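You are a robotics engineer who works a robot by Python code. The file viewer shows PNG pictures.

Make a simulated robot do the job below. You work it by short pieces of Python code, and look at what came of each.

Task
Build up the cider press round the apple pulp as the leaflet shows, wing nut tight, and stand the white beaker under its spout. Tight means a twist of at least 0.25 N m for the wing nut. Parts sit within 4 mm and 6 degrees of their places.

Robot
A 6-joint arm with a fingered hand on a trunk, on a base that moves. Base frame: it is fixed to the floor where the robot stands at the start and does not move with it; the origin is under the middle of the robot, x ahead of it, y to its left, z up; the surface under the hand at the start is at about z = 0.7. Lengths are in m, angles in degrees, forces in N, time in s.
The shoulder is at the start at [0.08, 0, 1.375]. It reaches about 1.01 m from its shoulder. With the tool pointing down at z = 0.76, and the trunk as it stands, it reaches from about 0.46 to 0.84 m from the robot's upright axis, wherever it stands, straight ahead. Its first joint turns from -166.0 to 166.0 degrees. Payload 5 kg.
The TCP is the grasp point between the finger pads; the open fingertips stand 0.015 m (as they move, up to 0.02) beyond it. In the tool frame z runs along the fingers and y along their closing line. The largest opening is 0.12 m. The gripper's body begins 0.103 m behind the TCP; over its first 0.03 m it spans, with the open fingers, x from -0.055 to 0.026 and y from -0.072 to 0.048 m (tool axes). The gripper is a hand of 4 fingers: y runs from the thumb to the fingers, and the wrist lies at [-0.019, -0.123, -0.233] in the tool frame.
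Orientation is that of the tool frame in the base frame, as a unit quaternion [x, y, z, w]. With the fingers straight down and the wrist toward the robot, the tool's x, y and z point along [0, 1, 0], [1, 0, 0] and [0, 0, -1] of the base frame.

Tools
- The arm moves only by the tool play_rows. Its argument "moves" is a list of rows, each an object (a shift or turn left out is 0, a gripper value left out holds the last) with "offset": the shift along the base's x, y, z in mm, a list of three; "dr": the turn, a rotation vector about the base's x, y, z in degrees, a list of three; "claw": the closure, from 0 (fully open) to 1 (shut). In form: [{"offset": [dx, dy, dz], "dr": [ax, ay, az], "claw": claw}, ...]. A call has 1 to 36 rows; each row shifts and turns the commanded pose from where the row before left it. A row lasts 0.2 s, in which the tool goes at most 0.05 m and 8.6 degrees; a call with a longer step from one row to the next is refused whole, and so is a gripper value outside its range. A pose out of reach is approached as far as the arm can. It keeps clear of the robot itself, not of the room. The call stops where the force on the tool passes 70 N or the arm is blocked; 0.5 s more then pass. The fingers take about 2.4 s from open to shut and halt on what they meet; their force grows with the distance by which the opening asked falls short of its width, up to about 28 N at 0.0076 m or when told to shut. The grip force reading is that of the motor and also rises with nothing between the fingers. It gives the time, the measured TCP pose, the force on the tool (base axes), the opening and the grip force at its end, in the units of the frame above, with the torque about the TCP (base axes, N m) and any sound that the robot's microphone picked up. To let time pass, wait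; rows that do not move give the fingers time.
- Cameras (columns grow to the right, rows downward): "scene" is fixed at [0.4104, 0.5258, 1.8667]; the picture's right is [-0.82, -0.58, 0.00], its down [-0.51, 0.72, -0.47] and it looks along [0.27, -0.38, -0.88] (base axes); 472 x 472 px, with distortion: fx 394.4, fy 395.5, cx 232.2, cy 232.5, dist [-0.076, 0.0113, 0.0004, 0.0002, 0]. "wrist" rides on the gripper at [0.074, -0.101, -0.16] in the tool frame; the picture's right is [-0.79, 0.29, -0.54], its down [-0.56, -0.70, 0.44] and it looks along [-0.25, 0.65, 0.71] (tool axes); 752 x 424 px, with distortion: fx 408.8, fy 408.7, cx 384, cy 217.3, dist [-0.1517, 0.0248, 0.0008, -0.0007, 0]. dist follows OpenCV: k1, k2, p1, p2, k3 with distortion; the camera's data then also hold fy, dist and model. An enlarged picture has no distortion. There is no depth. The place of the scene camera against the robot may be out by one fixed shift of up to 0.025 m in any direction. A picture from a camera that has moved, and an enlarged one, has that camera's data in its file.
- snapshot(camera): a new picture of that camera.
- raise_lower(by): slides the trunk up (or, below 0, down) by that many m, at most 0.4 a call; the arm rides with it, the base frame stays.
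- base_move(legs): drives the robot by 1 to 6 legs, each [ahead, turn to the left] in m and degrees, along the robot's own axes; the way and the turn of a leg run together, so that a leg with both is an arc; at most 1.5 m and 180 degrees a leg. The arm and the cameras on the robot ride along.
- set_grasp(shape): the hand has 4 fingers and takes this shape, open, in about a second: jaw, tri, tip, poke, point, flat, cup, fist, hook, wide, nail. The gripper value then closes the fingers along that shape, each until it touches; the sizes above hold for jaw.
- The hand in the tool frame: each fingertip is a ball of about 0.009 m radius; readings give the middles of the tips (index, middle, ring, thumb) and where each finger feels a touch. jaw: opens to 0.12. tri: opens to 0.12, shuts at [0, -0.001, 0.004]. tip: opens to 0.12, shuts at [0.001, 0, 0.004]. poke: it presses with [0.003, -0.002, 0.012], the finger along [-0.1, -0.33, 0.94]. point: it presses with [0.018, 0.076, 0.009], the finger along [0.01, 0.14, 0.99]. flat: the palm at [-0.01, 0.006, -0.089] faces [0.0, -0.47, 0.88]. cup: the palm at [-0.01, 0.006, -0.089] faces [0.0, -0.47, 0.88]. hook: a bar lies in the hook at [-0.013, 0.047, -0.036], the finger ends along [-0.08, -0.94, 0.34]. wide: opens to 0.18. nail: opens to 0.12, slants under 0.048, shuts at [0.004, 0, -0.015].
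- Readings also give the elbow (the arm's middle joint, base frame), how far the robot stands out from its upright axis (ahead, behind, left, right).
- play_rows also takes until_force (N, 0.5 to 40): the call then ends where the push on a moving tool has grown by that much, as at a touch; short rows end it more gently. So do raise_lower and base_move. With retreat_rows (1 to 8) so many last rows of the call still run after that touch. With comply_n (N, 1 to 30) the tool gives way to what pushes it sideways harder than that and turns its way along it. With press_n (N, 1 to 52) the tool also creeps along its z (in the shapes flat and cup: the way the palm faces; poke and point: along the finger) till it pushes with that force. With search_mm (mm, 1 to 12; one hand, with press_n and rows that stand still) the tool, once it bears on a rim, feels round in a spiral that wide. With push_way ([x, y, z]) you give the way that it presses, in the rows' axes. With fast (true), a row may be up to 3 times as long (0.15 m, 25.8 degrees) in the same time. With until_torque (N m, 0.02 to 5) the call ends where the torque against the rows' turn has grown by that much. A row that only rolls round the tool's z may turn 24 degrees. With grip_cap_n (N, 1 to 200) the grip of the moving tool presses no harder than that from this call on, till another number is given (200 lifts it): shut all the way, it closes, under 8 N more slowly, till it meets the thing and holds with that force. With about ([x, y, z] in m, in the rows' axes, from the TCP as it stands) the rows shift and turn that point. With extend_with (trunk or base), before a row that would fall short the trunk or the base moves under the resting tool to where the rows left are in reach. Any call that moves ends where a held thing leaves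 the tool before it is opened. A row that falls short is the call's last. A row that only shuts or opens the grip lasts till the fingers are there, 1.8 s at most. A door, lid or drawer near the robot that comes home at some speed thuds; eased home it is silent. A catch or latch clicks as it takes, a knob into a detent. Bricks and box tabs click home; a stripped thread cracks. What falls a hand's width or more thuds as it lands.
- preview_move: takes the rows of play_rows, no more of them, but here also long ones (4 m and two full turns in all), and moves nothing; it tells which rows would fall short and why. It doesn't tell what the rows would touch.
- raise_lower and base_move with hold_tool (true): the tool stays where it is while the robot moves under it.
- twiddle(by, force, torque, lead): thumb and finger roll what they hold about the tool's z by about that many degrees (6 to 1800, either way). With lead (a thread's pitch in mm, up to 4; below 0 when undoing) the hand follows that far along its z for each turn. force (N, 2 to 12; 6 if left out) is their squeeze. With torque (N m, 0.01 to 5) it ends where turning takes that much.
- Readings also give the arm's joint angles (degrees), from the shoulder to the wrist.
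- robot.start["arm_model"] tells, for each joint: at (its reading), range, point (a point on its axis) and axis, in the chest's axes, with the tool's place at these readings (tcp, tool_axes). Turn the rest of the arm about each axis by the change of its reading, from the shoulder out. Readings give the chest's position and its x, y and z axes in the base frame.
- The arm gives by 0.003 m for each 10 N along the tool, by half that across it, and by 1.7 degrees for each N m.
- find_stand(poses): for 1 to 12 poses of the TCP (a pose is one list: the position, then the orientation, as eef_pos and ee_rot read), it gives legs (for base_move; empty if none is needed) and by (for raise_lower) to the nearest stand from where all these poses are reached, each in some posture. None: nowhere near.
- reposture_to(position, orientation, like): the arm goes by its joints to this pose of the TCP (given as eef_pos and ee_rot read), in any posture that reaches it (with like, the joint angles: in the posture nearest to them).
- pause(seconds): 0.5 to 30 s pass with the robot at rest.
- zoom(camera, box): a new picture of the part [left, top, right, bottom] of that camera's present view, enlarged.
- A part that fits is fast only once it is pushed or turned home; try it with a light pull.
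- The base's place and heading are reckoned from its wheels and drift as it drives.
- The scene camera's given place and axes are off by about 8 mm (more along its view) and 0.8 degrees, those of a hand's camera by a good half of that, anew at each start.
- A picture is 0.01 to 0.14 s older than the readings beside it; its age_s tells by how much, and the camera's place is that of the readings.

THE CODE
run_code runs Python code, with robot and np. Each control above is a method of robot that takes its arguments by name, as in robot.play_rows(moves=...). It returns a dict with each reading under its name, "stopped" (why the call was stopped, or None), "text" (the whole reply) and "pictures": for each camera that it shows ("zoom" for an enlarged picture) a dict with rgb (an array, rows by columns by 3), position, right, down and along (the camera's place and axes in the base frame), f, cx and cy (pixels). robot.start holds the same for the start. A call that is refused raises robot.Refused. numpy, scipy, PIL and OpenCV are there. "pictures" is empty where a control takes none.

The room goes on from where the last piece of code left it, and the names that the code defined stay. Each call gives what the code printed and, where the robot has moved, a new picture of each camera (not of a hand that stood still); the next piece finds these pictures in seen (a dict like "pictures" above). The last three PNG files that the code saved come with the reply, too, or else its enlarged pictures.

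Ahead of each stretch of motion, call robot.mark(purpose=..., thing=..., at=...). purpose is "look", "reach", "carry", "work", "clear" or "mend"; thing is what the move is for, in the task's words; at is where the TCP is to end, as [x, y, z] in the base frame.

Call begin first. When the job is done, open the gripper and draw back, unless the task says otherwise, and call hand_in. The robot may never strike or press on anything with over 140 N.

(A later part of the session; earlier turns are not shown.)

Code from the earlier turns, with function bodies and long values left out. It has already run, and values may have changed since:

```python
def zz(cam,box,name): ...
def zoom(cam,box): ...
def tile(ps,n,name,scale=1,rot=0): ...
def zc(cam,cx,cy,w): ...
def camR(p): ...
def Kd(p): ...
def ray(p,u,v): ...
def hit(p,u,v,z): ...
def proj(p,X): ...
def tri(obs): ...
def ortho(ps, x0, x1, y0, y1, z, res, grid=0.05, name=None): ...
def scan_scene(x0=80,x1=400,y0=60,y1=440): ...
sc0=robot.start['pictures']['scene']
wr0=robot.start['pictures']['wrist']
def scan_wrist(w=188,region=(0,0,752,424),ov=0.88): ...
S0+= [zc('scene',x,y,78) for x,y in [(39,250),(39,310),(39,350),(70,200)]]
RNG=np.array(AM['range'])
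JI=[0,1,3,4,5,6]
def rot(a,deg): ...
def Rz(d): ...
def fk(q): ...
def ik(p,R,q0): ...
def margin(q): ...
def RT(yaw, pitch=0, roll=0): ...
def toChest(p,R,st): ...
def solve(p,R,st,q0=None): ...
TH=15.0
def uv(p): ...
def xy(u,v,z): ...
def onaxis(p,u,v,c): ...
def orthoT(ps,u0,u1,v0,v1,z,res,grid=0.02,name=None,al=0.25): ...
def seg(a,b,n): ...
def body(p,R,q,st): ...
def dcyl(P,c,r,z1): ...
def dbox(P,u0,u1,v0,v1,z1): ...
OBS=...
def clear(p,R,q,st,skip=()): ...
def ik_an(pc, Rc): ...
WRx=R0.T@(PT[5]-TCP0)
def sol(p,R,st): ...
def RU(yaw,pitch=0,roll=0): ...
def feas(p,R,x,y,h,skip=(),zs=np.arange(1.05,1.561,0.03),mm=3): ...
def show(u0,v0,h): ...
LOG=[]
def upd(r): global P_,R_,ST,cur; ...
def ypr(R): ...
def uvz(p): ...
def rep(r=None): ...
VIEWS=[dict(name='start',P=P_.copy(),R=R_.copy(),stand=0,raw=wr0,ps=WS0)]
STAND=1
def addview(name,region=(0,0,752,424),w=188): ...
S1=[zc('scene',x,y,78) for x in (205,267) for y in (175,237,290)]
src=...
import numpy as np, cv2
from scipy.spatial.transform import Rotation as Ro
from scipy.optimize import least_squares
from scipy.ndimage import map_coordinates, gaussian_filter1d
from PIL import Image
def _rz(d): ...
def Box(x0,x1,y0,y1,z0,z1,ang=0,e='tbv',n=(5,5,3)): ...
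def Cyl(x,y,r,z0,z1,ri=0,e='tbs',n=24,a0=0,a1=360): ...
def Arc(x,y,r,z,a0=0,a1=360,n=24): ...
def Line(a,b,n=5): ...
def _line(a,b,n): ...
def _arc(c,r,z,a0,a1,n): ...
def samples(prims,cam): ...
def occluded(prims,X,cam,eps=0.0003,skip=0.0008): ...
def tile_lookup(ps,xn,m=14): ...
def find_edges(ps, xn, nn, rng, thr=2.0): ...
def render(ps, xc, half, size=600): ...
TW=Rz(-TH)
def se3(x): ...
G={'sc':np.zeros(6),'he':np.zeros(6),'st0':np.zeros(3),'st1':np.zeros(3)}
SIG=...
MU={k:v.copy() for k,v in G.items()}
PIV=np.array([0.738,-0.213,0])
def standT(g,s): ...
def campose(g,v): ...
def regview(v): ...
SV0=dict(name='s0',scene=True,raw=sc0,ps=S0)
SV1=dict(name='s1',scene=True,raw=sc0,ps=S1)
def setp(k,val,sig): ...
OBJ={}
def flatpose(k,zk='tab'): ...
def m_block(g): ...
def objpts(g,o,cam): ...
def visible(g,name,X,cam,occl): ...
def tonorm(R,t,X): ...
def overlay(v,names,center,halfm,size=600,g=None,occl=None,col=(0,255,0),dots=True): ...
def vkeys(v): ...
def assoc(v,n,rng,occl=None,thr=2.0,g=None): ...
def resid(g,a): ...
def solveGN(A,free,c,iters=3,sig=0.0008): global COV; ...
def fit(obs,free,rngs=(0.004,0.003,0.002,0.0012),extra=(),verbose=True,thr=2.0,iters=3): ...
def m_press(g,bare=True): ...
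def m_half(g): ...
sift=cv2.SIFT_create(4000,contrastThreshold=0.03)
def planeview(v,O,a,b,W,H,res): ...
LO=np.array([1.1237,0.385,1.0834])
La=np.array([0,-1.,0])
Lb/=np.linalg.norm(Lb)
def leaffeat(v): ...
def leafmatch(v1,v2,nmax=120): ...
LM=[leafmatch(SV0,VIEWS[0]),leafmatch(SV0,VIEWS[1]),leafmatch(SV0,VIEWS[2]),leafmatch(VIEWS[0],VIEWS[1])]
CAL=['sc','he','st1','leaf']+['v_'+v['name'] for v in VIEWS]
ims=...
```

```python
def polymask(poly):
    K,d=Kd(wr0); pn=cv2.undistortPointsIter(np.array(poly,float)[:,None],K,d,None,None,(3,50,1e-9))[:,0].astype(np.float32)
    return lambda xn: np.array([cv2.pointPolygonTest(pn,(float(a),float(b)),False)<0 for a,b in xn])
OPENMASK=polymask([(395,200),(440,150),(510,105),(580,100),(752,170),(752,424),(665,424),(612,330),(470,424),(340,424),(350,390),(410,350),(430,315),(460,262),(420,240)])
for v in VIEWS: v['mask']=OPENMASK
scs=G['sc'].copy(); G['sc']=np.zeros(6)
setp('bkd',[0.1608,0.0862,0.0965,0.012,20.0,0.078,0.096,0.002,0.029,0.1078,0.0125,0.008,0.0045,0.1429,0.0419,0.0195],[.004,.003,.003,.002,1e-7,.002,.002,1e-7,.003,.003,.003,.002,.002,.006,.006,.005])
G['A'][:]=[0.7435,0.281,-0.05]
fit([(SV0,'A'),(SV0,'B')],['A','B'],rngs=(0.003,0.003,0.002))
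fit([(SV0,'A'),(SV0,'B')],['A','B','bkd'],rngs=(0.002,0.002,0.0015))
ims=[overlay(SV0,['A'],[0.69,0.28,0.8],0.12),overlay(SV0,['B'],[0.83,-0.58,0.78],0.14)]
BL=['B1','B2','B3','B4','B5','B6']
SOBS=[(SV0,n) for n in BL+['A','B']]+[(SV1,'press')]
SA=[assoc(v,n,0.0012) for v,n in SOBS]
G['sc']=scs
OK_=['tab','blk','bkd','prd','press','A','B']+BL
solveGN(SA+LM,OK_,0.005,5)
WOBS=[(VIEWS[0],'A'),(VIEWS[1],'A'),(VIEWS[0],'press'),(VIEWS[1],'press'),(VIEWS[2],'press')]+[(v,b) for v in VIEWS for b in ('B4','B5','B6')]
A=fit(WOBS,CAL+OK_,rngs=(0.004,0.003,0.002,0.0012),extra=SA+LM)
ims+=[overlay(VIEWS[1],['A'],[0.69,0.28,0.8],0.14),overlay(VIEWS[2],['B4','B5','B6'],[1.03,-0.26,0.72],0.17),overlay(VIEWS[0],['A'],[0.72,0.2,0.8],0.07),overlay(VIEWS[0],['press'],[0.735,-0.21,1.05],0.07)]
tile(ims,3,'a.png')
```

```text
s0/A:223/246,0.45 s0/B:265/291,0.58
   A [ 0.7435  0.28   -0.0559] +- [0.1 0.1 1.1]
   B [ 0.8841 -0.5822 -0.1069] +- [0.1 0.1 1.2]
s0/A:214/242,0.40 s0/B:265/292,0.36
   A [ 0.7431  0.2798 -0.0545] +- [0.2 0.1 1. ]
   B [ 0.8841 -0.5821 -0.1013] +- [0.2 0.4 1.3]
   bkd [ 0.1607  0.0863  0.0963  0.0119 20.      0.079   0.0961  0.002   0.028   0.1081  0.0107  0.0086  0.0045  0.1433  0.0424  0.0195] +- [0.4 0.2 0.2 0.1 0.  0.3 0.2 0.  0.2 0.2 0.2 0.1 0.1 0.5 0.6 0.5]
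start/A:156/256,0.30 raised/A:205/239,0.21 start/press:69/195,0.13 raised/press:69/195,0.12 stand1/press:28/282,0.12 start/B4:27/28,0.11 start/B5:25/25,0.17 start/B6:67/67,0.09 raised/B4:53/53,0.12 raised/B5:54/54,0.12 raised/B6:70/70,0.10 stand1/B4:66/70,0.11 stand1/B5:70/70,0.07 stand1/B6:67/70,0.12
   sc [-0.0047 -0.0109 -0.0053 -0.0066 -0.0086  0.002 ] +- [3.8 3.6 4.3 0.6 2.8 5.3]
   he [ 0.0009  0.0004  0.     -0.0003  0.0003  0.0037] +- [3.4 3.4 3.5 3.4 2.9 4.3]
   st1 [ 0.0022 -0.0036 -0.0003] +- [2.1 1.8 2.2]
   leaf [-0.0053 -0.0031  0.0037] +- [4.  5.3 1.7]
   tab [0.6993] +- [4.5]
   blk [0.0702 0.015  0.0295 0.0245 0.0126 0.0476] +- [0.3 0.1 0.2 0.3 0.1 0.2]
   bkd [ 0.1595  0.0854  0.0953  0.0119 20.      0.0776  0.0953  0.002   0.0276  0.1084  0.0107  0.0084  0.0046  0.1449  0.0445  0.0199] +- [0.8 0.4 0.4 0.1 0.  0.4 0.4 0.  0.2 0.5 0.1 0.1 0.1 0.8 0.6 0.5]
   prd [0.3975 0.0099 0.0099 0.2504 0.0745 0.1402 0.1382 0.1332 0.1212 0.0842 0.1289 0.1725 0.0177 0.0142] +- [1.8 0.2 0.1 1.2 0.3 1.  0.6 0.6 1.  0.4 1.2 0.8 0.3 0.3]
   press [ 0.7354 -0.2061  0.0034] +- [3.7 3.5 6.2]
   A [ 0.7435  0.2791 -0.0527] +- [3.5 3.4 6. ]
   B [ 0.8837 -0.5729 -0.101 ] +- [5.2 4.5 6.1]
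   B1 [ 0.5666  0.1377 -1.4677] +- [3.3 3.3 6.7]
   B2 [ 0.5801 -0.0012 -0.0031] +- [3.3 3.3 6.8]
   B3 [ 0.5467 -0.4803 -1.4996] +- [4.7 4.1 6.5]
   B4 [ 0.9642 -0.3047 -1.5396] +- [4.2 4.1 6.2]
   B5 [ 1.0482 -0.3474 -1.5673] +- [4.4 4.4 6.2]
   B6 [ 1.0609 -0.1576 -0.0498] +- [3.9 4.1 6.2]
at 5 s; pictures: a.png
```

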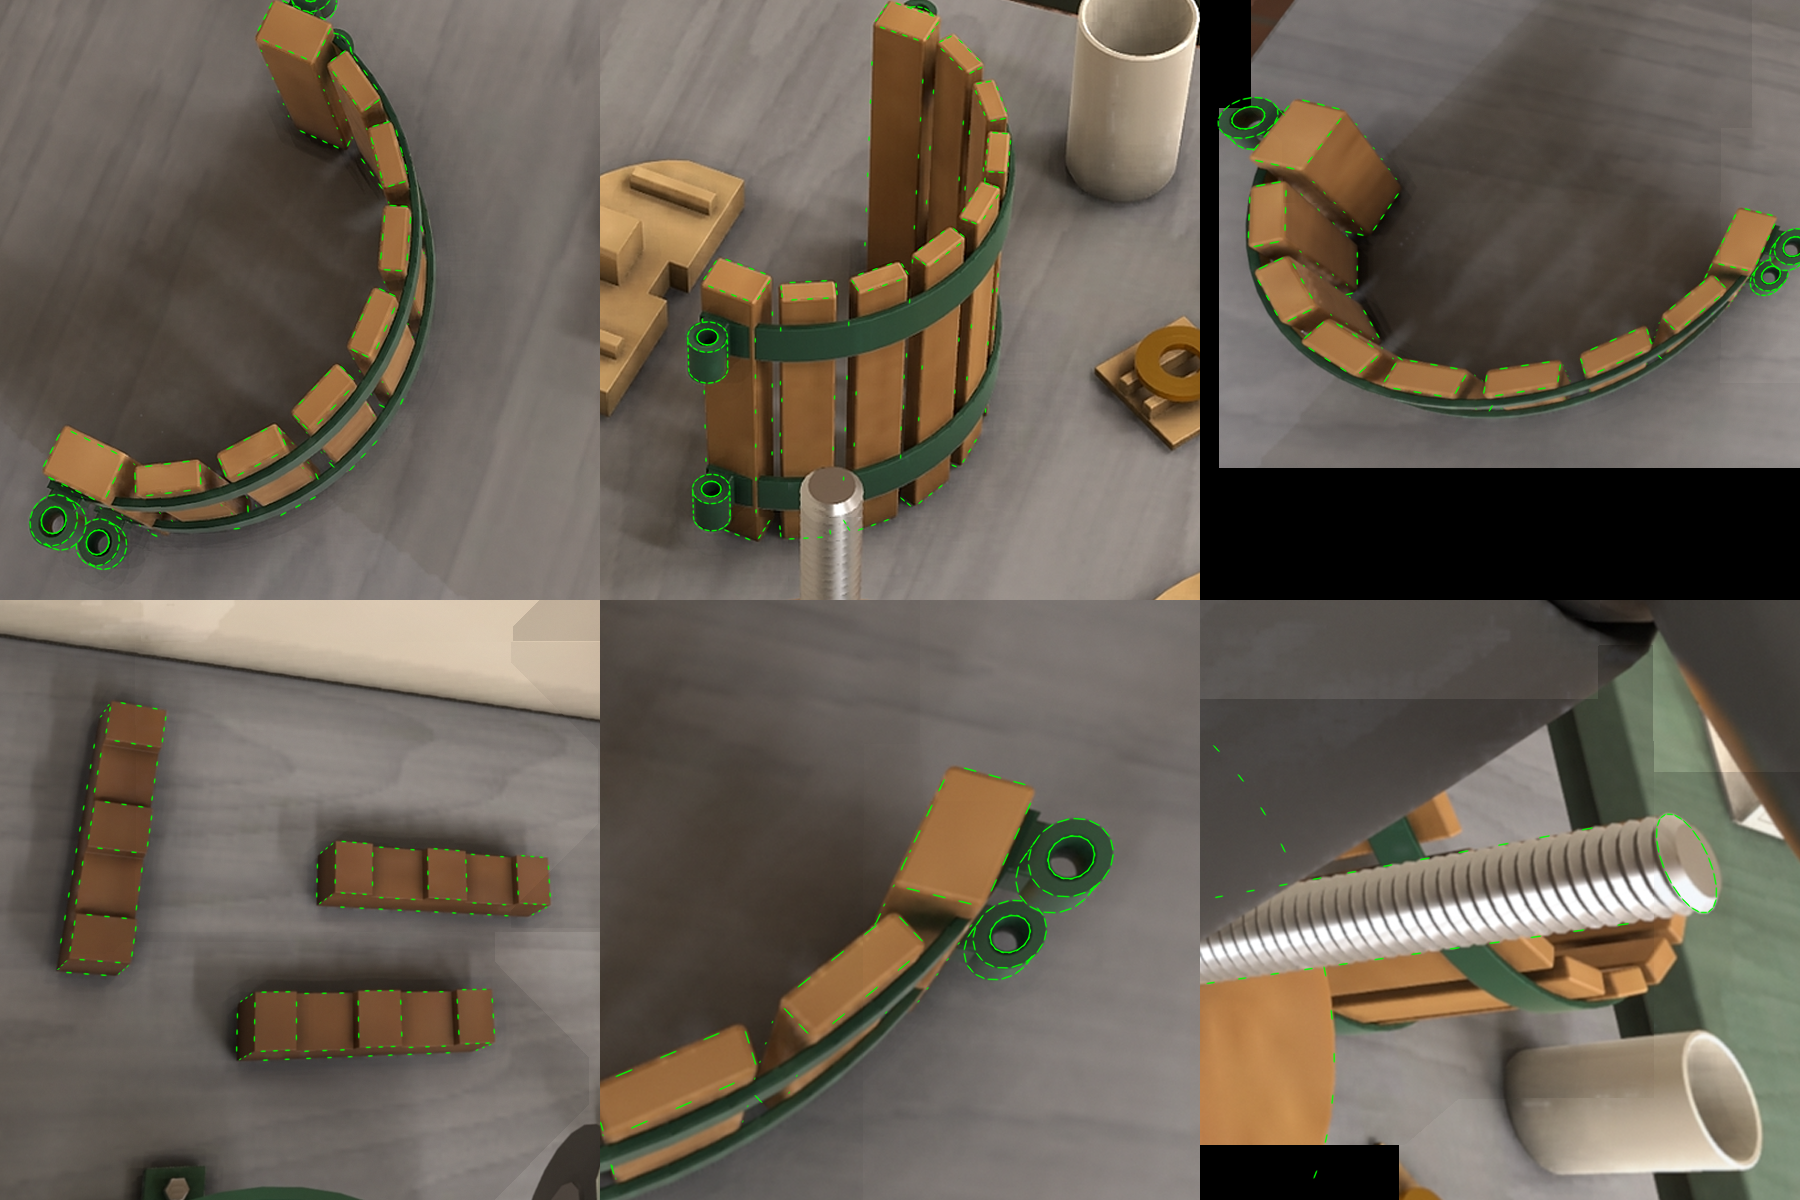

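```python
from scipy.interpolate import PchipInterpolator
def RW(yaw,pitch=0,roll=0): return RT(yaw,pitch,roll)   # world (table frame) orientation
def yprW(R):
    y=R[:,1]; yaw=np.degrees(np.arctan2(y[1],y[0])); pitch=np.degrees(np.arcsin(y[2]))
    Rr=RT(yaw,pitch,0).T@R; return np.array([yaw,pitch,np.degrees(np.arctan2(Rr[0,2],Rr[0,0]))])
def w2r(p,R):
    Rs,ts=standT(G,STAND); return TW.T@Rs.T@(np.array(p)-ts),TW.T@Rs.T@R
def r2w(p,R):
    Rs,ts=standT(G,STAND); return Rs@TW@np.array(p)+ts,Rs@TW@R
def here():
    p,R=r2w(P_,R_); return np.r_[p,yprW(R)]
def rep(r=None):
    r=r or cur; Rs,_=standT(G,STAND)
    print('t',r['t'],'stop',r['stopped'],'W',np.round(here()[:3],4),np.round(here()[3:],1),'F',np.round(TW@r['ft_force'],1),'T',np.round(TW@r['wrist_torque'],2),'w',r['grip_width'],'gf',r['grasp_force'],'trunk %.3f'%ST[3],'q',r['joint angles'])
    known=('t:','eef_pos','ee_rot','ft_force','wrist_torque','grip_width','grasp_force','shape','fingertips','joint angles','elbow','trunk travel','robot x','stands out','chest ')
    for l in r['text'].split('\n'):
        if not l.startswith(known): print('   >',l)
PC=xy(G['press'][0],G['press'][1],0)[:2]
OBS['tray']=lambda P:dcyl(P,PC,0.14,0.842)
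def path(wps,start=None,vmax=0.04,wmax=7.5,ease=(True,True),acc=0.35):
    s=here() if start is None else np.array(start,float)
    W=np.array([s]+[list(w[:6]) for w in wps],float)
    W[0,3]+=360*np.round((W[1,3]-W[0,3])/360)
    def dist(a,b): return max(np.linalg.norm(a[:3]-b[:3])/vmax,np.degrees(Ro.from_matrix(RW(*a[3:])@RW(*b[3:]).T).magnitude())/wmax,1e-4)
    d=[max(dist(a,b),abs(a[3]-b[3])/wmax) for a,b in zip(W[:-1],W[1:])]; s_=np.r_[0,np.cumsum(d)]
    f=PchipInterpolator(s_,W) if len(W)>2 else (lambda t:W[0]+np.outer(t/s_[-1],W[1]-W[0]))
    ts=np.linspace(0,s_[-1],400); D=f(ts); L=np.r_[0,np.cumsum([dist(a,b) for a,b in zip(D[:-1],D[1:])])]
    n=max(1,int(np.floor(L[-1])))
    while True:
        k=np.arange(n); v=np.ones(n)
        if ease[0]: v=np.minimum(v,acc*(k+1))
        if ease[1]: v=np.minimum(v,acc*(n-k))
        if v.sum()>=L[-1]: break
        n+=1
    c=np.cumsum(v)/v.sum()*L[-1]
    return W[0],f(np.interp(c,L,ts))
def check(Q,st=None,skip=(),pr=True):
    st=st or ST; worst=(9,'');mm=999;mb=999;bad=[];qs=[]
    for i,w in enumerate(Q):
        p,R=w2r(w[:3],RW(*w[3:6])); q=sol(p,R,st)
        if q is None: bad.append((i,'reach')); continue
        qs.append(q); m=margin(q); mm=min(mm,m); mb=min(mb,q[3])
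        if m<0.3: bad.append((i,[j+1 for j in JI if min(q[j]-RNG[j,0],RNG[j,1]-q[j])<0.3]))
        c=clear(p,R,q,st,skip)
        if c[0]<worst[0]: worst=(round(float(c[0]),3),c[1],i)
    dq=np.abs(np.diff(np.array(qs),axis=0)).max() if len(qs)>1 else 0
    if pr: print('rows',len(Q),'joint margin %.1f'%mm,'min elbow %.0f'%mb,'max dq %.0f'%dq,'clear',worst,'BAD' if bad else '',bad, 'qend',np.round(qs[-1]) if qs else None)
    return (not bad),worst[0],mm
def rows_of(s,Q,claw=None):
    p0,R0_=w2r(s[:3],RW(*s[3:6])); rows=[]
    for i,w in enumerate(Q):
        p,R=w2r(w[:3],RW(*w[3:6])); r={'offset':[round(float(a),2) for a in (p-p0)*1e3],'dr':[round(float(a),3) for a in Ro.from_matrix(R@R0_.T).as_rotvec(degrees=True)]}
        if claw is not None: r['claw']=float(claw(i/max(len(Q)-1,1)) if callable(claw) else claw)
        rows.append(r); p0,R0_=p,R
    return rows
def go(wps,claw=None,skip=(),force=False,start=None,vmax=0.04,wmax=7.5,ease=(True,True),**kw):
    s,Q=path(wps,start,vmax,wmax,ease); ok,c,mm=check(Q,skip=skip)
    if not force and (not ok or c<0): raise RuntimeError('path refused by my check')
    rows=rows_of(s,Q,claw)
    for i in range(0,len(rows),36):
        upd(robot.play_rows(moves=rows[i:i+36],**kw))
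        if cur['stopped']: break
    rep(); e=here()-Q[-1]; e[3]=(e[3]+180)%360-180; print('   err',np.round(e[:3]*1e3,1),np.round(e[3:],2))
    return cur
def mark(purpose,thing,w): robot.mark(purpose=purpose,thing=thing,at=[round(float(a),4) for a in w2r(w[:3],np.eye(3))[0]])
def opose(n): return OBJ[n]['pose'](G)
Ra,ta=opose('A'); gA=Ra@[-0.0905,0,0.145]+ta; yA=180+np.degrees(G['A'][2]); print(gA,yA,here())
w1=[0.80,0.05,1.15,35,0,0]; w2=[0.71,0.20,1.03,105,-8,0]; w3=[gA[0],gA[1],0.93,yA,-10,0]
for a,b in ((None,w1),(w1,w2),(w2,w3)): check(path([b],a)[1])
for dz in (-0.07,-0.085,-0.1):
    st=ST[:3]+(ST[3]+dz,); check([[*gA,yA,-10,0]],st)
```

```text
[0.6532 0.2839 0.8443] 176.97863800992855 [  0.8861  -0.1153   1.2863 -26.2144  -0.0158   0.1612]
rows 11 joint margin 1.1 min elbow 104 max dq 4 clear (0.184, 'spindle', 0)  [] qend [ -37.   26.    0.  111.   15. -102.  -17.]
rows 12 joint margin 9.1 min elbow 84 max dq 5 clear (0.205, 'basket', 0)  [] qend [ -52.   30.    0.   84.   30. -106.  -69.]
rows 12 joint margin 6.5 min elbow 42 max dq 7 clear (0.237, 'basket', 0)  [] qend [ -67.   44.    0.   42.   19. -105. -135.]
rows 1 joint margin 13.3 min elbow 37 max dq 0 clear (0.236, 'table', 0)  [] qend [ -67.   45.    0.   37.   19. -102. -136.]
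rows 1 joint margin 10.0 min elbow 41 max dq 0 clear (0.236, 'table', 0)  [] qend [ -67.   44.    0.   41.   19. -105. -135.]
rows 1 joint margin 7.0 min elbow 45 max dq 0 clear (0.236, 'table', 0)  [] qend [ -67.   44.    0.   45.   19. -108. -134.]
at 5 s; pictures: none, as the robot has not moved
```

```python
mark('reach','first basket half',gA)
upd(robot.set_grasp(shape='tri')); rep(); print(cur['fingertips'])
go([w1],ease=(True,False))
regview(addview('a1',(0,0,560,424)))
go([w2],ease=(False,False))
regview(addview('a2',(0,0,560,424)))
tile([VIEWS[-2]['raw'],VIEWS[-1]['raw']],2,'a.png')
```

```text
t 6.2 stop None W [ 0.8864 -0.1156  1.2865] [-26.2  -0.    0.2] F [ 0.3 -0.2 -1.2] T [-0.    0.02  0.03] w 0.1184 gf 0.0 trunk 1.509 q [-31.0, 45.0, 0.0, 103.6, -19.9, -114.4, 17.1]
[[0.0114, 0.0678, 0.0038], [-0.0112, 0.069, 0.0054], [-0.0327, -0.0095, -0.0588], [-0.0007, -0.0697, 0.0019]]
rows 10 joint margin 1.1 min elbow 104 max dq 4 clear (0.183, 'spindle', 0)  [] qend [ -37.   26.    0.  111.   15. -102.  -17.]
t 8.7 stop None W [0.8001 0.051  1.1482] [34.6 -0.1 -0.3] F [-0.3  0.1  1. ] T [0.01 0.02 0.01] w 0.1184 gf 0.1 trunk 1.509 q [-36.8, 26.1, 0.0, 110.7, 14.4, -102.0, -16.7]
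   > joints allow a turn about the tool's z of: [80.0, -50.0]
   err [ 0.1  1.  -1.8] [-0.37 -0.14 -0.29]
rows 10 joint margin 9.2 min elbow 84 max dq 6 clear (0.207, 'basket', 0)  [] qend [ -52.   30.    0.   84.   30. -106.  -69.]
t 11.3 stop None W [0.707  0.1991 1.0319] [105.3  -7.9   0.1] F [0.3 0.7 0. ] T [0.01 0.01 0.02] w 0.1184 gf 0.1 trunk 1.509 q [-51.6, 29.8, 0.0, 84.4, 30.0, -106.4, -69.4]
   > joints allow a turn about the tool's z of: [160.0, -20.0]
   err [-3.  -0.9  1.9] [0.32 0.07 0.13]
at 11 s; pictures: scene, wrist, a.png
```

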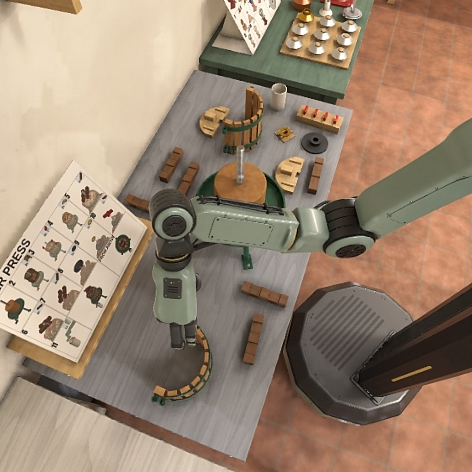

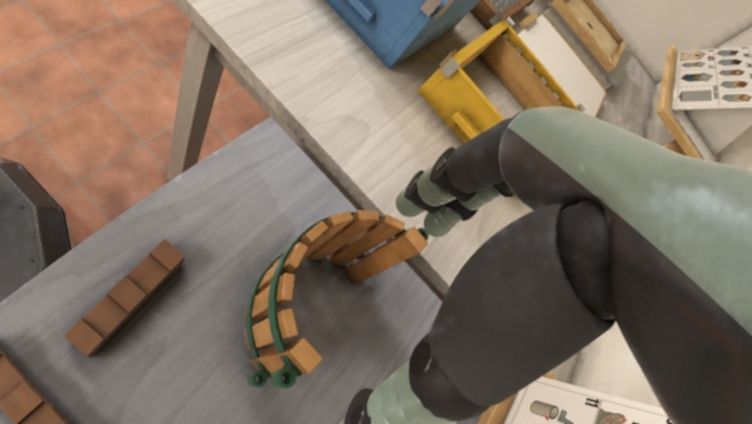

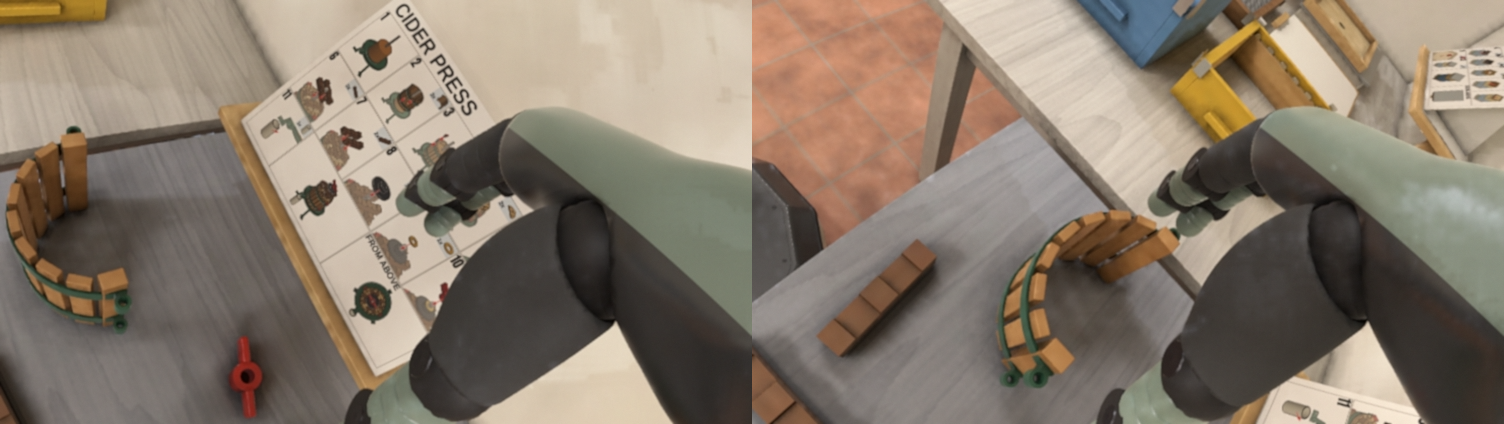

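```python
for v in VIEWS[-2:]: v['mask']=OPENMASK
Va1,Va2=VIEWS[-2:]
def m_press(g,bare=True):
    zs,rt,rs,zp,rp,zr,ro,ri,zb,rb,zbo,ls,ws,wi=g['prd']
    L=[Arc(0,0,rt,zs,n=20),Cyl(0,0,rs,zp,zs-0.002,e='s',n=48),Cyl(0,0,ro,zb,zr,ri=ri,e='tib',n=60),Cyl(0,0,ro-0.001,zb,zb+0.004,e=''),
       Box(-ls,-ro,wi,ws,zb,zr,e='t',n=(5,0,0)),Box(-ls,-ro,-ws,-wi,zb,zr,e='t',n=(5,0,0)),Line([-ls,ws,zb],[-ro,ws,zb]),Line([-ls,-ws,zb],[-ro,-ws,zb]),Line([-ls,-ws,zb],[-ls,ws,zb]),Line([-ls,ws,zb],[-ls,ws,zr],3),Line([-ls,-ws,zb],[-ls,-ws,zr],3)]
    L+=[Cyl(0,0,rp,zbo,zp-0.004,e='s' if bare else '',n=40)]
    if bare: L+=[Arc(0,0,rb,zbo,-60,60,16),Arc(0,0,rb,zbo,120,240,16),Arc(0,0,rp-0.001,zp-0.002,n=40)]
    return L
OBJ['press']['m']=m_press
G['prd'][0]=0.400; G['prd'][1]=0.0078; MU['prd']=G['prd'].copy(); SIG['prd'][1]=0.0003
LM.append(leafmatch(SV0,Va1))
CAL=['sc','he','st1','leaf']+['v_'+v['name'] for v in VIEWS]
SA=[assoc(v,n,0.0012) for v,n in SOBS]
solveGN(SA+LM+[a for a in A if a['n']!='press'],CAL+OK_,0.002,4)
WOBS+=[(Va1,'A')]
A=fit(WOBS,CAL+OK_,rngs=(0.003,0.002),extra=SA+LM,verbose=False)
WOBS+=[(Va2,'A'),(Va2,'B1'),(Va2,'B2')]
A=fit(WOBS,CAL+OK_,rngs=(0.004,0.003,0.002,0.0012),extra=SA+LM,verbose=2)
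ims=[overlay(Va1,['A'],[0.69,0.28,0.8],0.14),overlay(Va2,['A'],[0.69,0.28,0.8],0.12),overlay(Va2,['B1','B2'],[0.57,0.1,0.72],0.12)]
tile(ims,3,'a.png')
for v in VIEWS:
    print(v['R'].T@(v['raw']['position']-v['P']), Ro.from_matrix(v['R'].T@camR(v['raw'])).as_rotvec(degrees=True))
```

```text
s0 a1 383
start/A:148/258,0.19 raised/A:202/238,0.19 start/press:71/195,0.15 raised/press:69/195,0.16 stand1/press:29/282,0.12 start/B4:27/28,0.11 start/B5:25/25,0.17 start/B6:67/67,0.08 raised/B4:53/53,0.13 raised/B5:54/54,0.14 raised/B6:70/70,0.08 stand1/B4:66/70,0.11 stand1/B5:70/70,0.08 stand1/B6:68/70,0.12 a1/A:265/287,0.15 a2/A:241/259,0.16 a2/B1:58/58,0.13 a2/B2:28/67,0.18
   sc [-0.0038 -0.0046 -0.0059 -0.0065 -0.0082  0.0042] +- [1.4 1.2 4.1 0.5 2.3 4.3]
   he [-0.0047 -0.0023 -0.0016 -0.0014  0.001   0.0053] +- [1.8 1.7 2.8 2.7 2.2 3.5]
   st1 [ 0.0002 -0.0036 -0.0015] +- [1.4 1.2 1.7]
   leaf [-0.0045 -0.0012  0.0027] +- [2.6 4.3 1.2]
   v_start [-0.0003 -0.0004  0.0005 -0.0002 -0.0003  0.0001] +- [0.5 0.5 0.4 0.9 0.9 1.3]
   v_raised [ 0.0003  0.0002  0.0007  0.0001 -0.0014 -0.0002] +- [0.5 0.5 0.4 0.9 0.9 1.3]
   v_stand1 [ 0.      0.0001 -0.0004 -0.0002  0.0004  0.001 ] +- [0.6 0.6 0.5 1.  1.2 1.1]
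   v_a1 [ 0.0001  0.0001 -0.0005 -0.0008  0.0002 -0.0002] +- [0.6 0.6 0.4 1.  1.  1.1]
   v_a2 [-0.0001 -0.0002 -0.0003 -0.0009  0.0003 -0.001 ] +- [0.7 0.7 0.5 1.2 1.2 1.2]
   tab [0.6993] +- [3.8]
   blk [0.0702 0.015  0.0295 0.0245 0.0126 0.0476] +- [0.2 0.1 0.2 0.3 0.1 0.2]
   bkd [ 0.1593  0.0853  0.0951  0.0118 20.      0.0776  0.0953  0.002   0.0276  0.1084  0.0108  0.0084  0.0048  0.1449  0.0446  0.0201] +- [0.6 0.3 0.3 0.1 0.  0.3 0.3 0.  0.1 0.3 0.1 0.1 0.1 0.5 0.5 0.4]
   prd [0.4    0.0076 0.0099 0.2502 0.0744 0.1402 0.1382 0.1332 0.1214 0.0841 0.129  0.1723 0.0177 0.0142] +- [1.3 0.1 0.1 1.  0.3 0.8 0.4 0.4 0.9 0.3 1.1 0.6 0.3 0.3]
   press [ 0.7356 -0.1998  0.0004] +- [2.1 1.7 5.1]
   A [ 0.7448  0.2852 -0.0548] +- [1.2 1.3 4.8]
   B [ 0.8831 -0.5668 -0.1037] +- [3.8 2.9 4.9]
   B1 [ 0.5676  0.1442 -1.4703] +- [0.9 0.9 5.4]
   B2 [ 0.5809  0.0054 -0.0057] +- [1.2 1.  5.6]
   B3 [ 0.5465 -0.4733 -1.5016] +- [3.2 2.2 5.5]
   B4 [ 0.9642 -0.2989 -1.5417] +- [2.7 2.6 5.1]
   B5 [ 1.0482 -0.3417 -1.5694] +- [3.  3.  5.2]
   B6 [ 1.0612 -0.1521 -0.0521] +- [2.3 2.8 5.1]
[ 0.0733 -0.102  -0.1587] [-34.8314  48.1017 140.5429]
[ 0.0722 -0.1022 -0.1595] [-34.8294  48.0101 140.5159]
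[ 0.0736 -0.1022 -0.1606] [-35.1072  48.0367 140.5319]
[ 0.0739 -0.1032 -0.1619] [-34.6891  48.2219 140.5365]
[ 0.0739 -0.1006 -0.1596] [-34.784   48.1776 140.4453]
at 11 s; pictures: a.png
```

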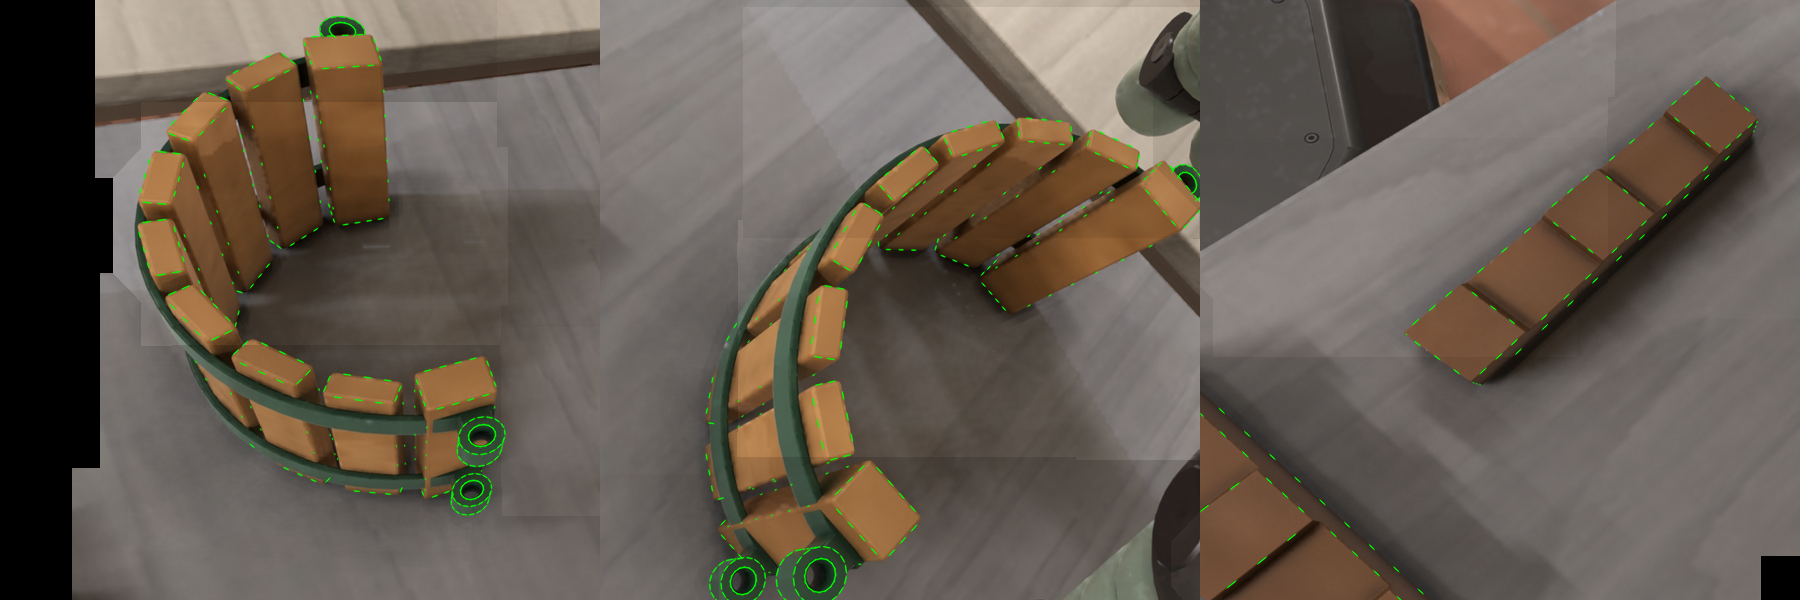

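```python
HEs=[(v['R'].T@(v['raw']['position']-v['P']),v['R'].T@camR(v['raw'])) for v in VIEWS]
def henom():
    return np.mean([a for a,b in HEs],0),Ro.from_matrix(np.array([b for a,b in HEs])).mean().as_matrix()
def camtcp(p):
    t,R=henom(); Rt=camR(p)@R.T; return np.array(p['position'])-Rt@t,Rt
def fktcp(r):
    p,R,_,_=fk(np.array(r['joint angles'])); ax=np.array(r['chest axes']).T; U_,_,V_=np.linalg.svd(ax); ax=U_@V_
    return ax@p+np.array(r['chest position']),ax@R
_upd0=upd
def upd(r):
    global P_,R_,Pe,Re
    _upd0(r); Pe,Re=P_.copy(),R_.copy()
    p=r['pictures'].get('wrist') if r.get('pictures') else None
    if p is None: p=robot.snapshot(camera='wrist')['pictures']['wrist']
    HEs.append((Re.T@(p['position']-Pe),Re.T@camR(p)))
    P_,R_=camtcp(p); LOG[-1]['cam']=(P_.copy(),R_.copy())
    return r
for v,w in ((Va1,w1),(Va2,w2)):
    p,R=r2w(*camtcp(v['raw'])); print(p-w[:3],yprW(R)-w[3:])
P_,R_=camtcp(Va2['raw'])
Ra,ta=opose('A'); gA=Ra@[-0.0905,0,0.145]+ta; yA=180+np.degrees(G['A'][2]); w3=[gA[0],gA[1],0.925,yA,-10,0]
go([w3],claw=lambda s:0.5*min(1,s*1.5),ease=(False,True))
print(Pe-P_,fktcp(cur)[0]-P_, cur['fingertips'])
Va3=addview('a3',(0,0,560,424)); regview(Va3)
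def toolpts(v,pts):
    p,R=camtcp(v['raw']); Rs,ts=standT(G,v['stand']); return (np.array(pts)@R.T+p)@(Rs@TW).T+ts
tile([Va3['raw']],1,'a.png')
```

```text
[-0.0029  0.0011 -0.    ] [-0.399  -0.0917 -0.162 ]
[-0.0056  0.0005  0.0012] [0.3331 0.1131 0.1679]
rows 11 joint margin 7.1 min elbow 36 max dq 7 clear (0.24, 'basket', 0)  [] qend [ -67.   47.    0.   36.   19. -102. -135.]
t 13.9 stop None W [0.6556 0.2895 0.9241] [176.9 -10.    0. ] F [-1.1  0.4  0.1] T [-0.03 -0.01  0.01] w 0.0596 gf 0.1 trunk 1.509 q [-66.8, 46.9, 0.0, 35.5, 18.7, -102.0, -135.7]
   > joints allow a turn about the tool's z of: [280.0, -10.0]
   err [ 1.2 -0.7 -0.9] [0.04 0.05 0.01]
[0.0013 0.0001 0.0009] [ 0.0011 -0.0001  0.001 ] [[0.0108, 0.0392, 0.0053], [-0.0118, 0.0392, 0.0054], [-0.0328, -0.0083, -0.0653], [-0.0001, -0.0408, 0.0038]]
at 14 s; pictures: scene, wrist, a.png
```

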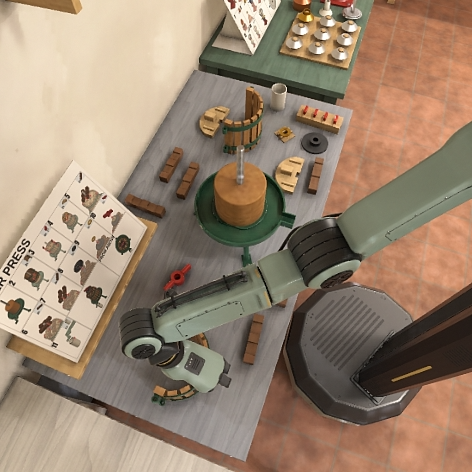

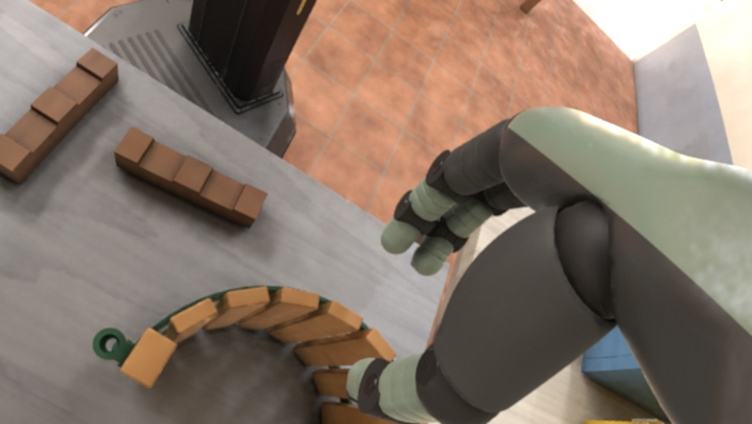

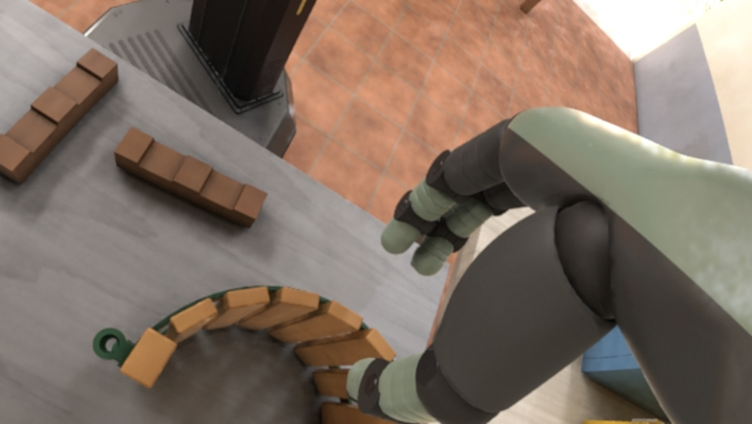

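```python
HALFMASK=polymask([(375,235),(400,185),(440,145),(510,105),(580,100),(752,170),(752,424),(665,424),(612,330),(500,424),(380,424),(342,390),(350,355),(425,345),(445,285),(415,282)])
Va3['mask']=HALFMASK
CAL=['sc','he','st1','leaf']+['v_'+v['name'] for v in VIEWS]
WOBS+=[(Va3,'A'),(Va3,'B1'),(Va3,'B2')]
A=fit(WOBS,CAL+OK_,rngs=(0.003,0.002,0.0012),extra=SA+LM,verbose=2)
def toolworld(v,g=None):
    g=g or G; R,t=campose(g,v); dR,dt=se3(g['he']); tn,Rn=henom()
    Rc=Rn@dR; tc=tn+Rn@dt; Rt=R@Rc.T; return t-Rt@tc,Rt
def drawballs(im,v,X,r=0.009,col=(255,0,0)):
    R,t=campose(G,v); xc,half,size=v['last']
    for x in X:
        d=x-t; D=np.linalg.norm(d); d/=D; a=np.cross(d,[0.3,0.2,1]); a/=np.linalg.norm(a); b=np.cross(d,a)
        an=np.linspace(0,2*np.pi,40)[:,None]; C=x+r*(np.cos(an)*a+np.sin(an)*b); xn,_=tonorm(R,t,C)
        for p in (xn-xc+half)/(2*half)*size-0.5:
            if np.abs(p).max()<1e4: cv2.circle(im,tuple(np.round(p).astype(int)),1,col,-1)
    return im
p,R=toolworld(Va3); tips=np.array(cur['fingertips'])@R.T+p
ims=[overlay(Va3,['A'],[0.67,0.26,0.85],0.1),drawballs(overlay(Va3,[],p+R@[0,0.015,0],0.08),Va3,tips)]
sv=dict(name='t',scene=True,raw=sc0,ps=[zc('scene',185,360,120)])
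ims.append(drawballs(overlay(sv,[],p+R@[0,-0.04,-0.08],0.13),sv,list(tips)+[campose(G,Va3)[1],p+R@WRx]))
tile(ims,3,'a.png')
```

```text
start/A:148/258,0.18 raised/A:197/238,0.19 start/press:71/195,0.15 raised/press:69/195,0.16 stand1/press:29/282,0.11 start/B4:27/28,0.12 start/B5:25/25,0.18 start/B6:67/67,0.08 raised/B4:53/53,0.13 raised/B5:54/54,0.15 raised/B6:70/70,0.08 stand1/B4:66/70,0.11 stand1/B5:70/70,0.08 stand1/B6:68/70,0.13 a1/A:266/287,0.15 a2/A:241/259,0.17 a2/B1:58/58,0.10 a2/B2:28/67,0.19 a3/A:161/240,0.18 a3/B1:64/64,0.10 a3/B2:61/70,0.08
   sc [-0.005  -0.0046 -0.0061 -0.0065 -0.0102  0.0003] +- [1.1 0.9 3.6 0.5 1.7 3.1]
   he [-0.0052 -0.0021 -0.002   0.0011 -0.0011  0.0023] +- [1.8 1.4 2.6 1.9 1.6 2.5]
   st1 [ 0.001  -0.0027 -0.0016] +- [1.1 0.9 1.6]
   leaf [-0.0049 -0.0049  0.0027] +- [2.4 3.2 1.2]
   v_start [-0.0003 -0.0004  0.0005 -0.0003 -0.0002 -0.    ] +- [0.5 0.5 0.3 0.9 0.9 1.3]
   v_raised [ 0.0003  0.0002  0.0007 -0.0001 -0.0013 -0.0003] +- [0.5 0.5 0.4 0.8 0.9 1.3]
   v_stand1 [ 0.      0.     -0.0004 -0.0003  0.0005  0.001 ] +- [0.6 0.6 0.5 1.  1.1 1. ]
   v_a1 [ 0.0001 -0.     -0.0005 -0.001   0.0001 -0.0003] +- [0.6 0.6 0.4 1.  1.  1. ]
   v_a2 [-0.0003  0.     -0.0004 -0.0006  0.0003 -0.0008] +- [0.6 0.6 0.4 1.1 1.1 1. ]
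   v_a3 [ 0.0002 -0.0001  0.     -0.0009  0.0001  0.0002] +- [0.6 0.6 0.5 1.2 1.1 1. ]
   tab [0.6994] +- [3.7]
   blk [0.0701 0.015  0.0295 0.0245 0.0126 0.0476] +- [0.2 0.  0.2 0.2 0.1 0.1]
   bkd [ 0.1592  0.0853  0.0951  0.0118 20.      0.0775  0.0952  0.002   0.0277  0.1084  0.0108  0.0084  0.0049  0.1449  0.0445  0.02  ] +- [0.4 0.2 0.2 0.1 0.  0.2 0.2 0.  0.1 0.2 0.1 0.1 0.1 0.4 0.4 0.4]
   prd [0.3999 0.0076 0.0099 0.2501 0.0744 0.1401 0.1382 0.1332 0.1213 0.0841 0.1289 0.1723 0.0177 0.0142] +- [0.9 0.1 0.1 0.8 0.2 0.7 0.3 0.3 0.9 0.3 1.  0.4 0.3 0.3]
   press [ 0.7369 -0.1987  0.0047] +- [1.7 1.3 3.8]
   A [ 0.744   0.2861 -0.0506] +- [0.8 0.8 3.5]
   B [ 0.8859 -0.565  -0.0994] +- [2.9 2.1 3.6]
   B1 [ 0.5675  0.1444 -1.4662] +- [0.8 0.8 4. ]
   B2 [ 0.5814  0.0058 -0.0011] +- [1.1 0.9 4.1]
   B3 [ 0.5491 -0.473  -1.4973] +- [2.5 1.7 4.4]
   B4 [ 0.9659 -0.2968 -1.5374] +- [2.1 1.8 3.9]
   B5 [ 1.05   -0.3392 -1.5651] +- [2.3 2.1 4. ]
   B6 [ 1.0622 -0.1496 -0.0477] +- [1.8 1.9 3.8]
at 14 s; pictures: a.png
```

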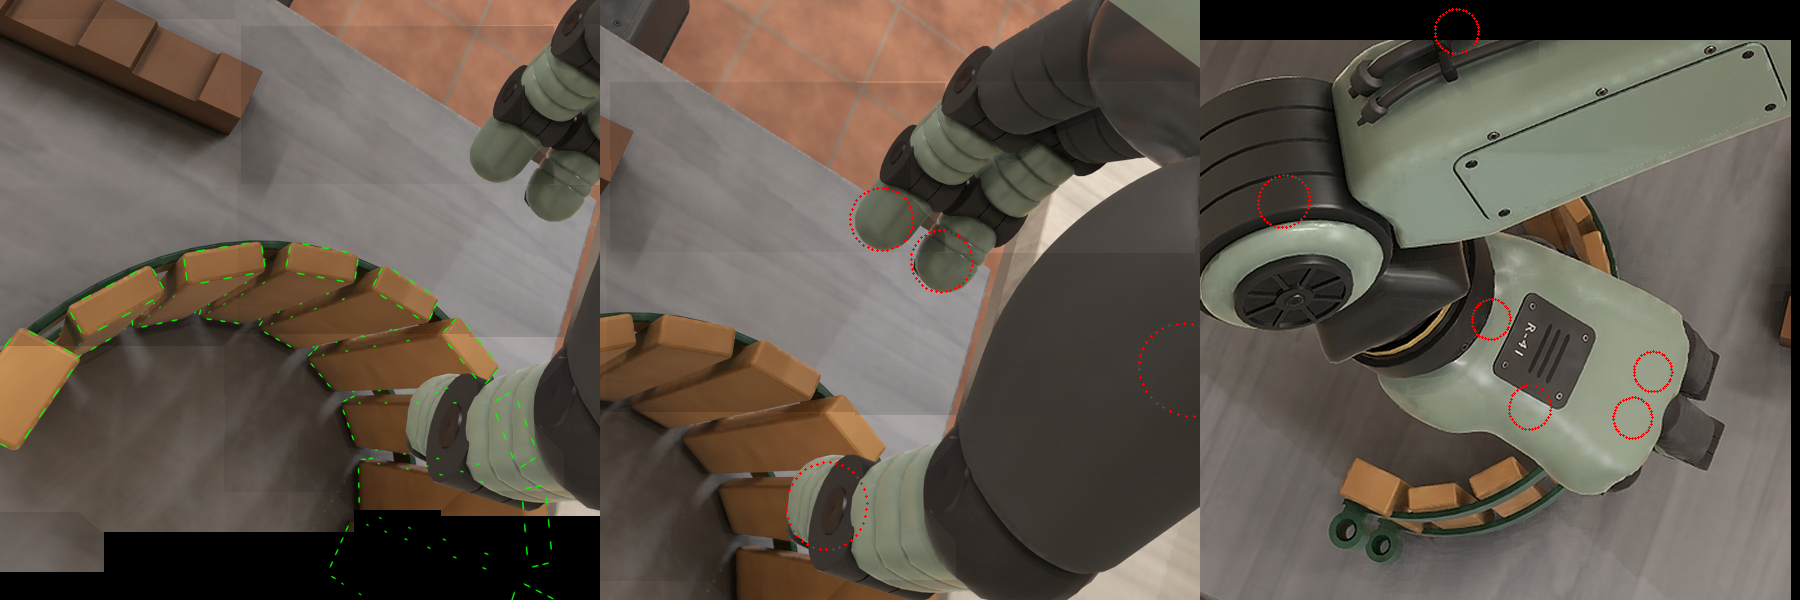

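```python
def tipobs(v,tips,which=(0,1),r=0.0088):
    p,R=toolworld(v); Rc,t=campose(G,v); out=[]
    for i in which:
        X=R@np.array(tips[i])+p; xc,d=tonorm(Rc,t,X[None]); xb,_=tonorm(Rc,t,(X+R@[0,-0.003,0.01])[None]); a0=np.arctan2(*(xb-xc)[0][::-1])
        an=a0+np.radians(np.linspace(-85,85,18)); nn=np.stack([np.cos(an),np.sin(an)],1); xn=xc+nn*r/d
        off,st=find_edges(v['ps'],xn,nn,np.full(len(an),0.002/d[0])); ok=~np.isnan(off)
        M=np.c_[nn[ok],np.ones(ok.sum())]; s=least_squares(lambda x:M@x-off[ok]*d[0],np.zeros(3),loss='cauchy',f_scale=0.0002).x
        print('tip',i,ok.sum(),s*1e3); xm=xc[0]+s[:2]/d[0]
        def fn(g,xm=xm,tp=np.array(tips[i])):
            dR,dt=se3(g['he']); tn,Rn=henom(); c=(Rn@dR).T@(tp-tn-Rn@dt); return (c[:2]/c[2]-xm)*c[2]
        out.append(dict(fn=fn,w=np.ones(2),keys=['he'],c=0.003,sig=0.0006))
    return out
TIP=tipobs(Va3,cur['fingertips'])+tipobs(Va2,LOG[-2]['fingertips'],(0,))
solveGN(SA+LM+A+TIP,CAL+OK_,0.001,4)
for k in ('he','st1','tab','press','A'): print(k,G[k],np.round(COV[k]*1e3,1))
PC=xy(G['press'][0],G['press'][1],0)[:2]
Ra,ta=opose('A'); gA=Ra@[-0.0912,0,0.145]+ta; yA=180+np.degrees(G['A'][2]); print(gA,yA,here())
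def lift(by,**kw):
    upd(robot.raise_lower(by=float(by),**kw)); rep()
def grip(c,**kw):
    upd(robot.play_rows(moves=[{'claw':float(c)}],**kw)); rep()
mark('reach','first basket half',gA)
lift(-0.06)
go([[*gA,yA,-10,0]],claw=0.62,vmax=0.02)
grip(1.0); print(cur['fingertips'])
```

```text
tip 0 18 [ 0.936   0.2801 -0.2435]
tip 1 18 [1.253  0.0811 0.1724]
tip 0 18 [ 1.2823  0.2451 -0.1581]
he [-0.006  -0.0018 -0.001   0.0023 -0.002   0.0006] [0.4 0.4 0.8 1.4 1.2 1.8]
st1 [ 0.0015 -0.0024 -0.0016] [1.  0.8 1.6]
tab [0.6982] [1.6]
press [ 0.7381 -0.1983  0.0069] [1.2 1.2 3. ]
A [ 0.7441  0.2865 -0.0484] [0.8 0.7 2.6]
[0.653  0.2909 0.8432] 177.22446570348177 [  0.6569   0.2907   0.9241 176.898   -9.9501   0.0136]
t 15.2 stop None W [0.6574 0.2902 0.8646] [176.8  -9.9  -0.1] F [ 0.   0.4 -0.3] T [ 0.03  0.02 -0.02] w 0.0599 gf 0.1 trunk 1.450 q [-66.8, 46.8, 0.0, 35.6, 18.8, -102.0, -135.5]
rows 3 joint margin 14.4 min elbow 29 max dq 3 clear (0.235, 'table', 2)  [] qend [ -67.   48.    0.   29.   18.  -97. -137.]
t 16.3 stop None W [0.6532 0.2914 0.8442] [177.3  -9.9   0.1] F [ 0.5 -0.   0. ] T [-0.02 -0.    0.01] w 0.0422 gf 0.1 trunk 1.450 q [-67.2, 48.5, 0.0, 28.4, 18.4, -97.0, -137.4]
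   > joints allow a turn about the tool's z of: [270.0, 0.0]
   err [0.2 0.5 1. ] [0.12 0.11 0.1 ]
t 18.6 stop None W [0.6524 0.2908 0.842 ] [177.3  -9.5   0. ] F [ 0.   0.8 -0.2] T [0.07 0.21 0.03] w 0.0054 gf 28.1 trunk 1.450 q [-67.1, 48.8, 0.0, 27.8, 18.6, -96.8, -137.5]
   > mean force: [-0.48, 0.08, 0.07]
   > touch: [[0.0083, 0.0064, 0.0065], [-0.0067, 0.0063, 0.0081], -, [0.0001, -0.0064, 0.0022]]
   > joints allow a turn about the tool's z of: [270.0, 0.0]
[[0.0107, 0.0121, 0.0044], [-0.0097, 0.0124, 0.0051], [-0.0325, -0.0084, -0.0714], [-0.0003, -0.0127, 0.0025]]
at 19 s; pictures: scene, wrist
```

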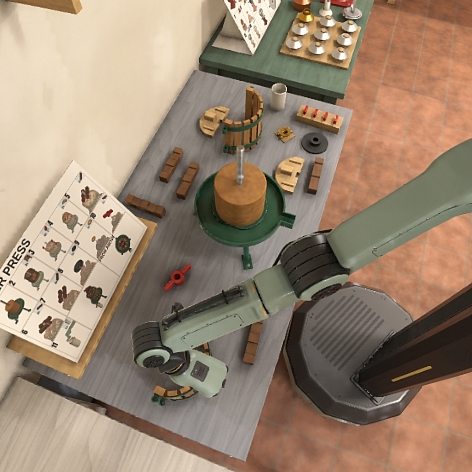

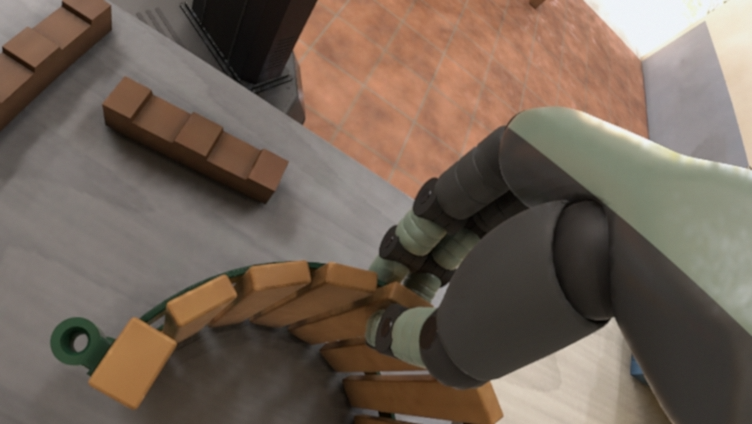

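```python
back=np.array([G['press'][0]+0.0912,G['press'][1],0.97])
mark('carry','first basket half',back)
Vg=dict(name='g',P=P_,R=R_,stand=STAND,raw=cur['pictures']['wrist'],ps=[])
pg,Rg=toolworld(Vg)
lift(0.105); print(cur['fingertips'])
CLOSEDMASK=polymask([(365,265),(385,225),(440,165),(510,105),(580,100),(752,170),(752,424),(665,424),(612,330),(480,395),(430,385),(362,350),(362,305),(400,295),(400,282)])
def wview(name,region=(0,0,560,424),w=188,mask=None,keep=False):
    raw=robot.snapshot(camera='wrist')['pictures']['wrist']
    v=dict(name=name,P=P_.copy(),R=R_.copy(),stand=STAND,raw=raw,ps=scan_wrist(w,region)); regview(v)
    if mask: v['mask']=mask
    return v
def sview(name,center,rad,w=78):
    R,t=campose(G,SV0); c=(np.array(center)-t)@R; xn=c[:2]/c[2]; r2=xn@xn; k=1-0.076*r2+0.0113*r2*r2
    cx,cy=xn*k*394.9+[232.2,232.5]; rp=rad/c[2]*395; n=max(1,int(np.ceil((2*rp-w)/(w*0.88)))+1); o=np.linspace(-rp+w/2,rp-w/2,n) if n>1 else [0]
    return dict(name=name,scene=True,raw=sc0,ps=[zc('scene',cx+a,cy+b,w) for a in o for b in o])
# held things: pose = tool pose * in-hand pose * small change
def hold(n,m,mkeys,Rin,tin,v,sig=(0.005,0.1)):
    setp(n,np.zeros(6),[sig[0]]*3+[sig[1]]*3); o=dict(m=m,Rin=Rin,tin=tin,v=v)
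    def pose(g):
        p,R=toolworld(o['v'],g); dR,dt=se3(g[n]); return R@dR@o['Rin'],p+R@(dR@o['tin']+dt)
    o['pose']=pose; o['keys']=[n]+mkeys+vkeys(v); OBJ[n]=o
def rehold(n,v): OBJ[n]['v']=v; OBJ[n]['keys']=OBJ[n]['keys'][:-3]+vkeys(v)
def inhand(n):
    o=OBJ[n]; dR,dt=se3(G[n]); return dR@o['Rin'],dR@o['tin']+dt
def eul(R): return np.round(Ro.from_matrix(R).as_euler('ZYX',degrees=True),2)
Vh=wview('h1',(0,160,560,424),mask=CLOSEDMASK)
hold('hA',m_half,['bkd'],Rg.T@Ra,Rg.T@(ta-pg),Vh)
im0=overlay(Vh,['hA'],opose('hA')[1]+[-0.06,-0.03,0.15],0.09)
fit([(Vh,'hA')],['hA'],rngs=(0.008,0.006,0.004,0.003,0.002,0.0012))
print(eul(opose('hA')[0]),opose('hA')[1])
tile([im0,overlay(Vh,['hA'],opose('hA')[1]+[-0.06,-0.03,0.15],0.09)],2,'a.png')
```

```text
Traceback (most recent call last):
  File "code25", line 4, in <module>
    Vg=dict(name='g',P=P_,R=R_,stand=STAND,raw=cur['pictures']['wrist'],ps=[])
                                               ~~~~~~~~~~~~~~~^^^^^^^^^
KeyError: 'wrist'
at 19 s; pictures: none, as the robot has not moved
```

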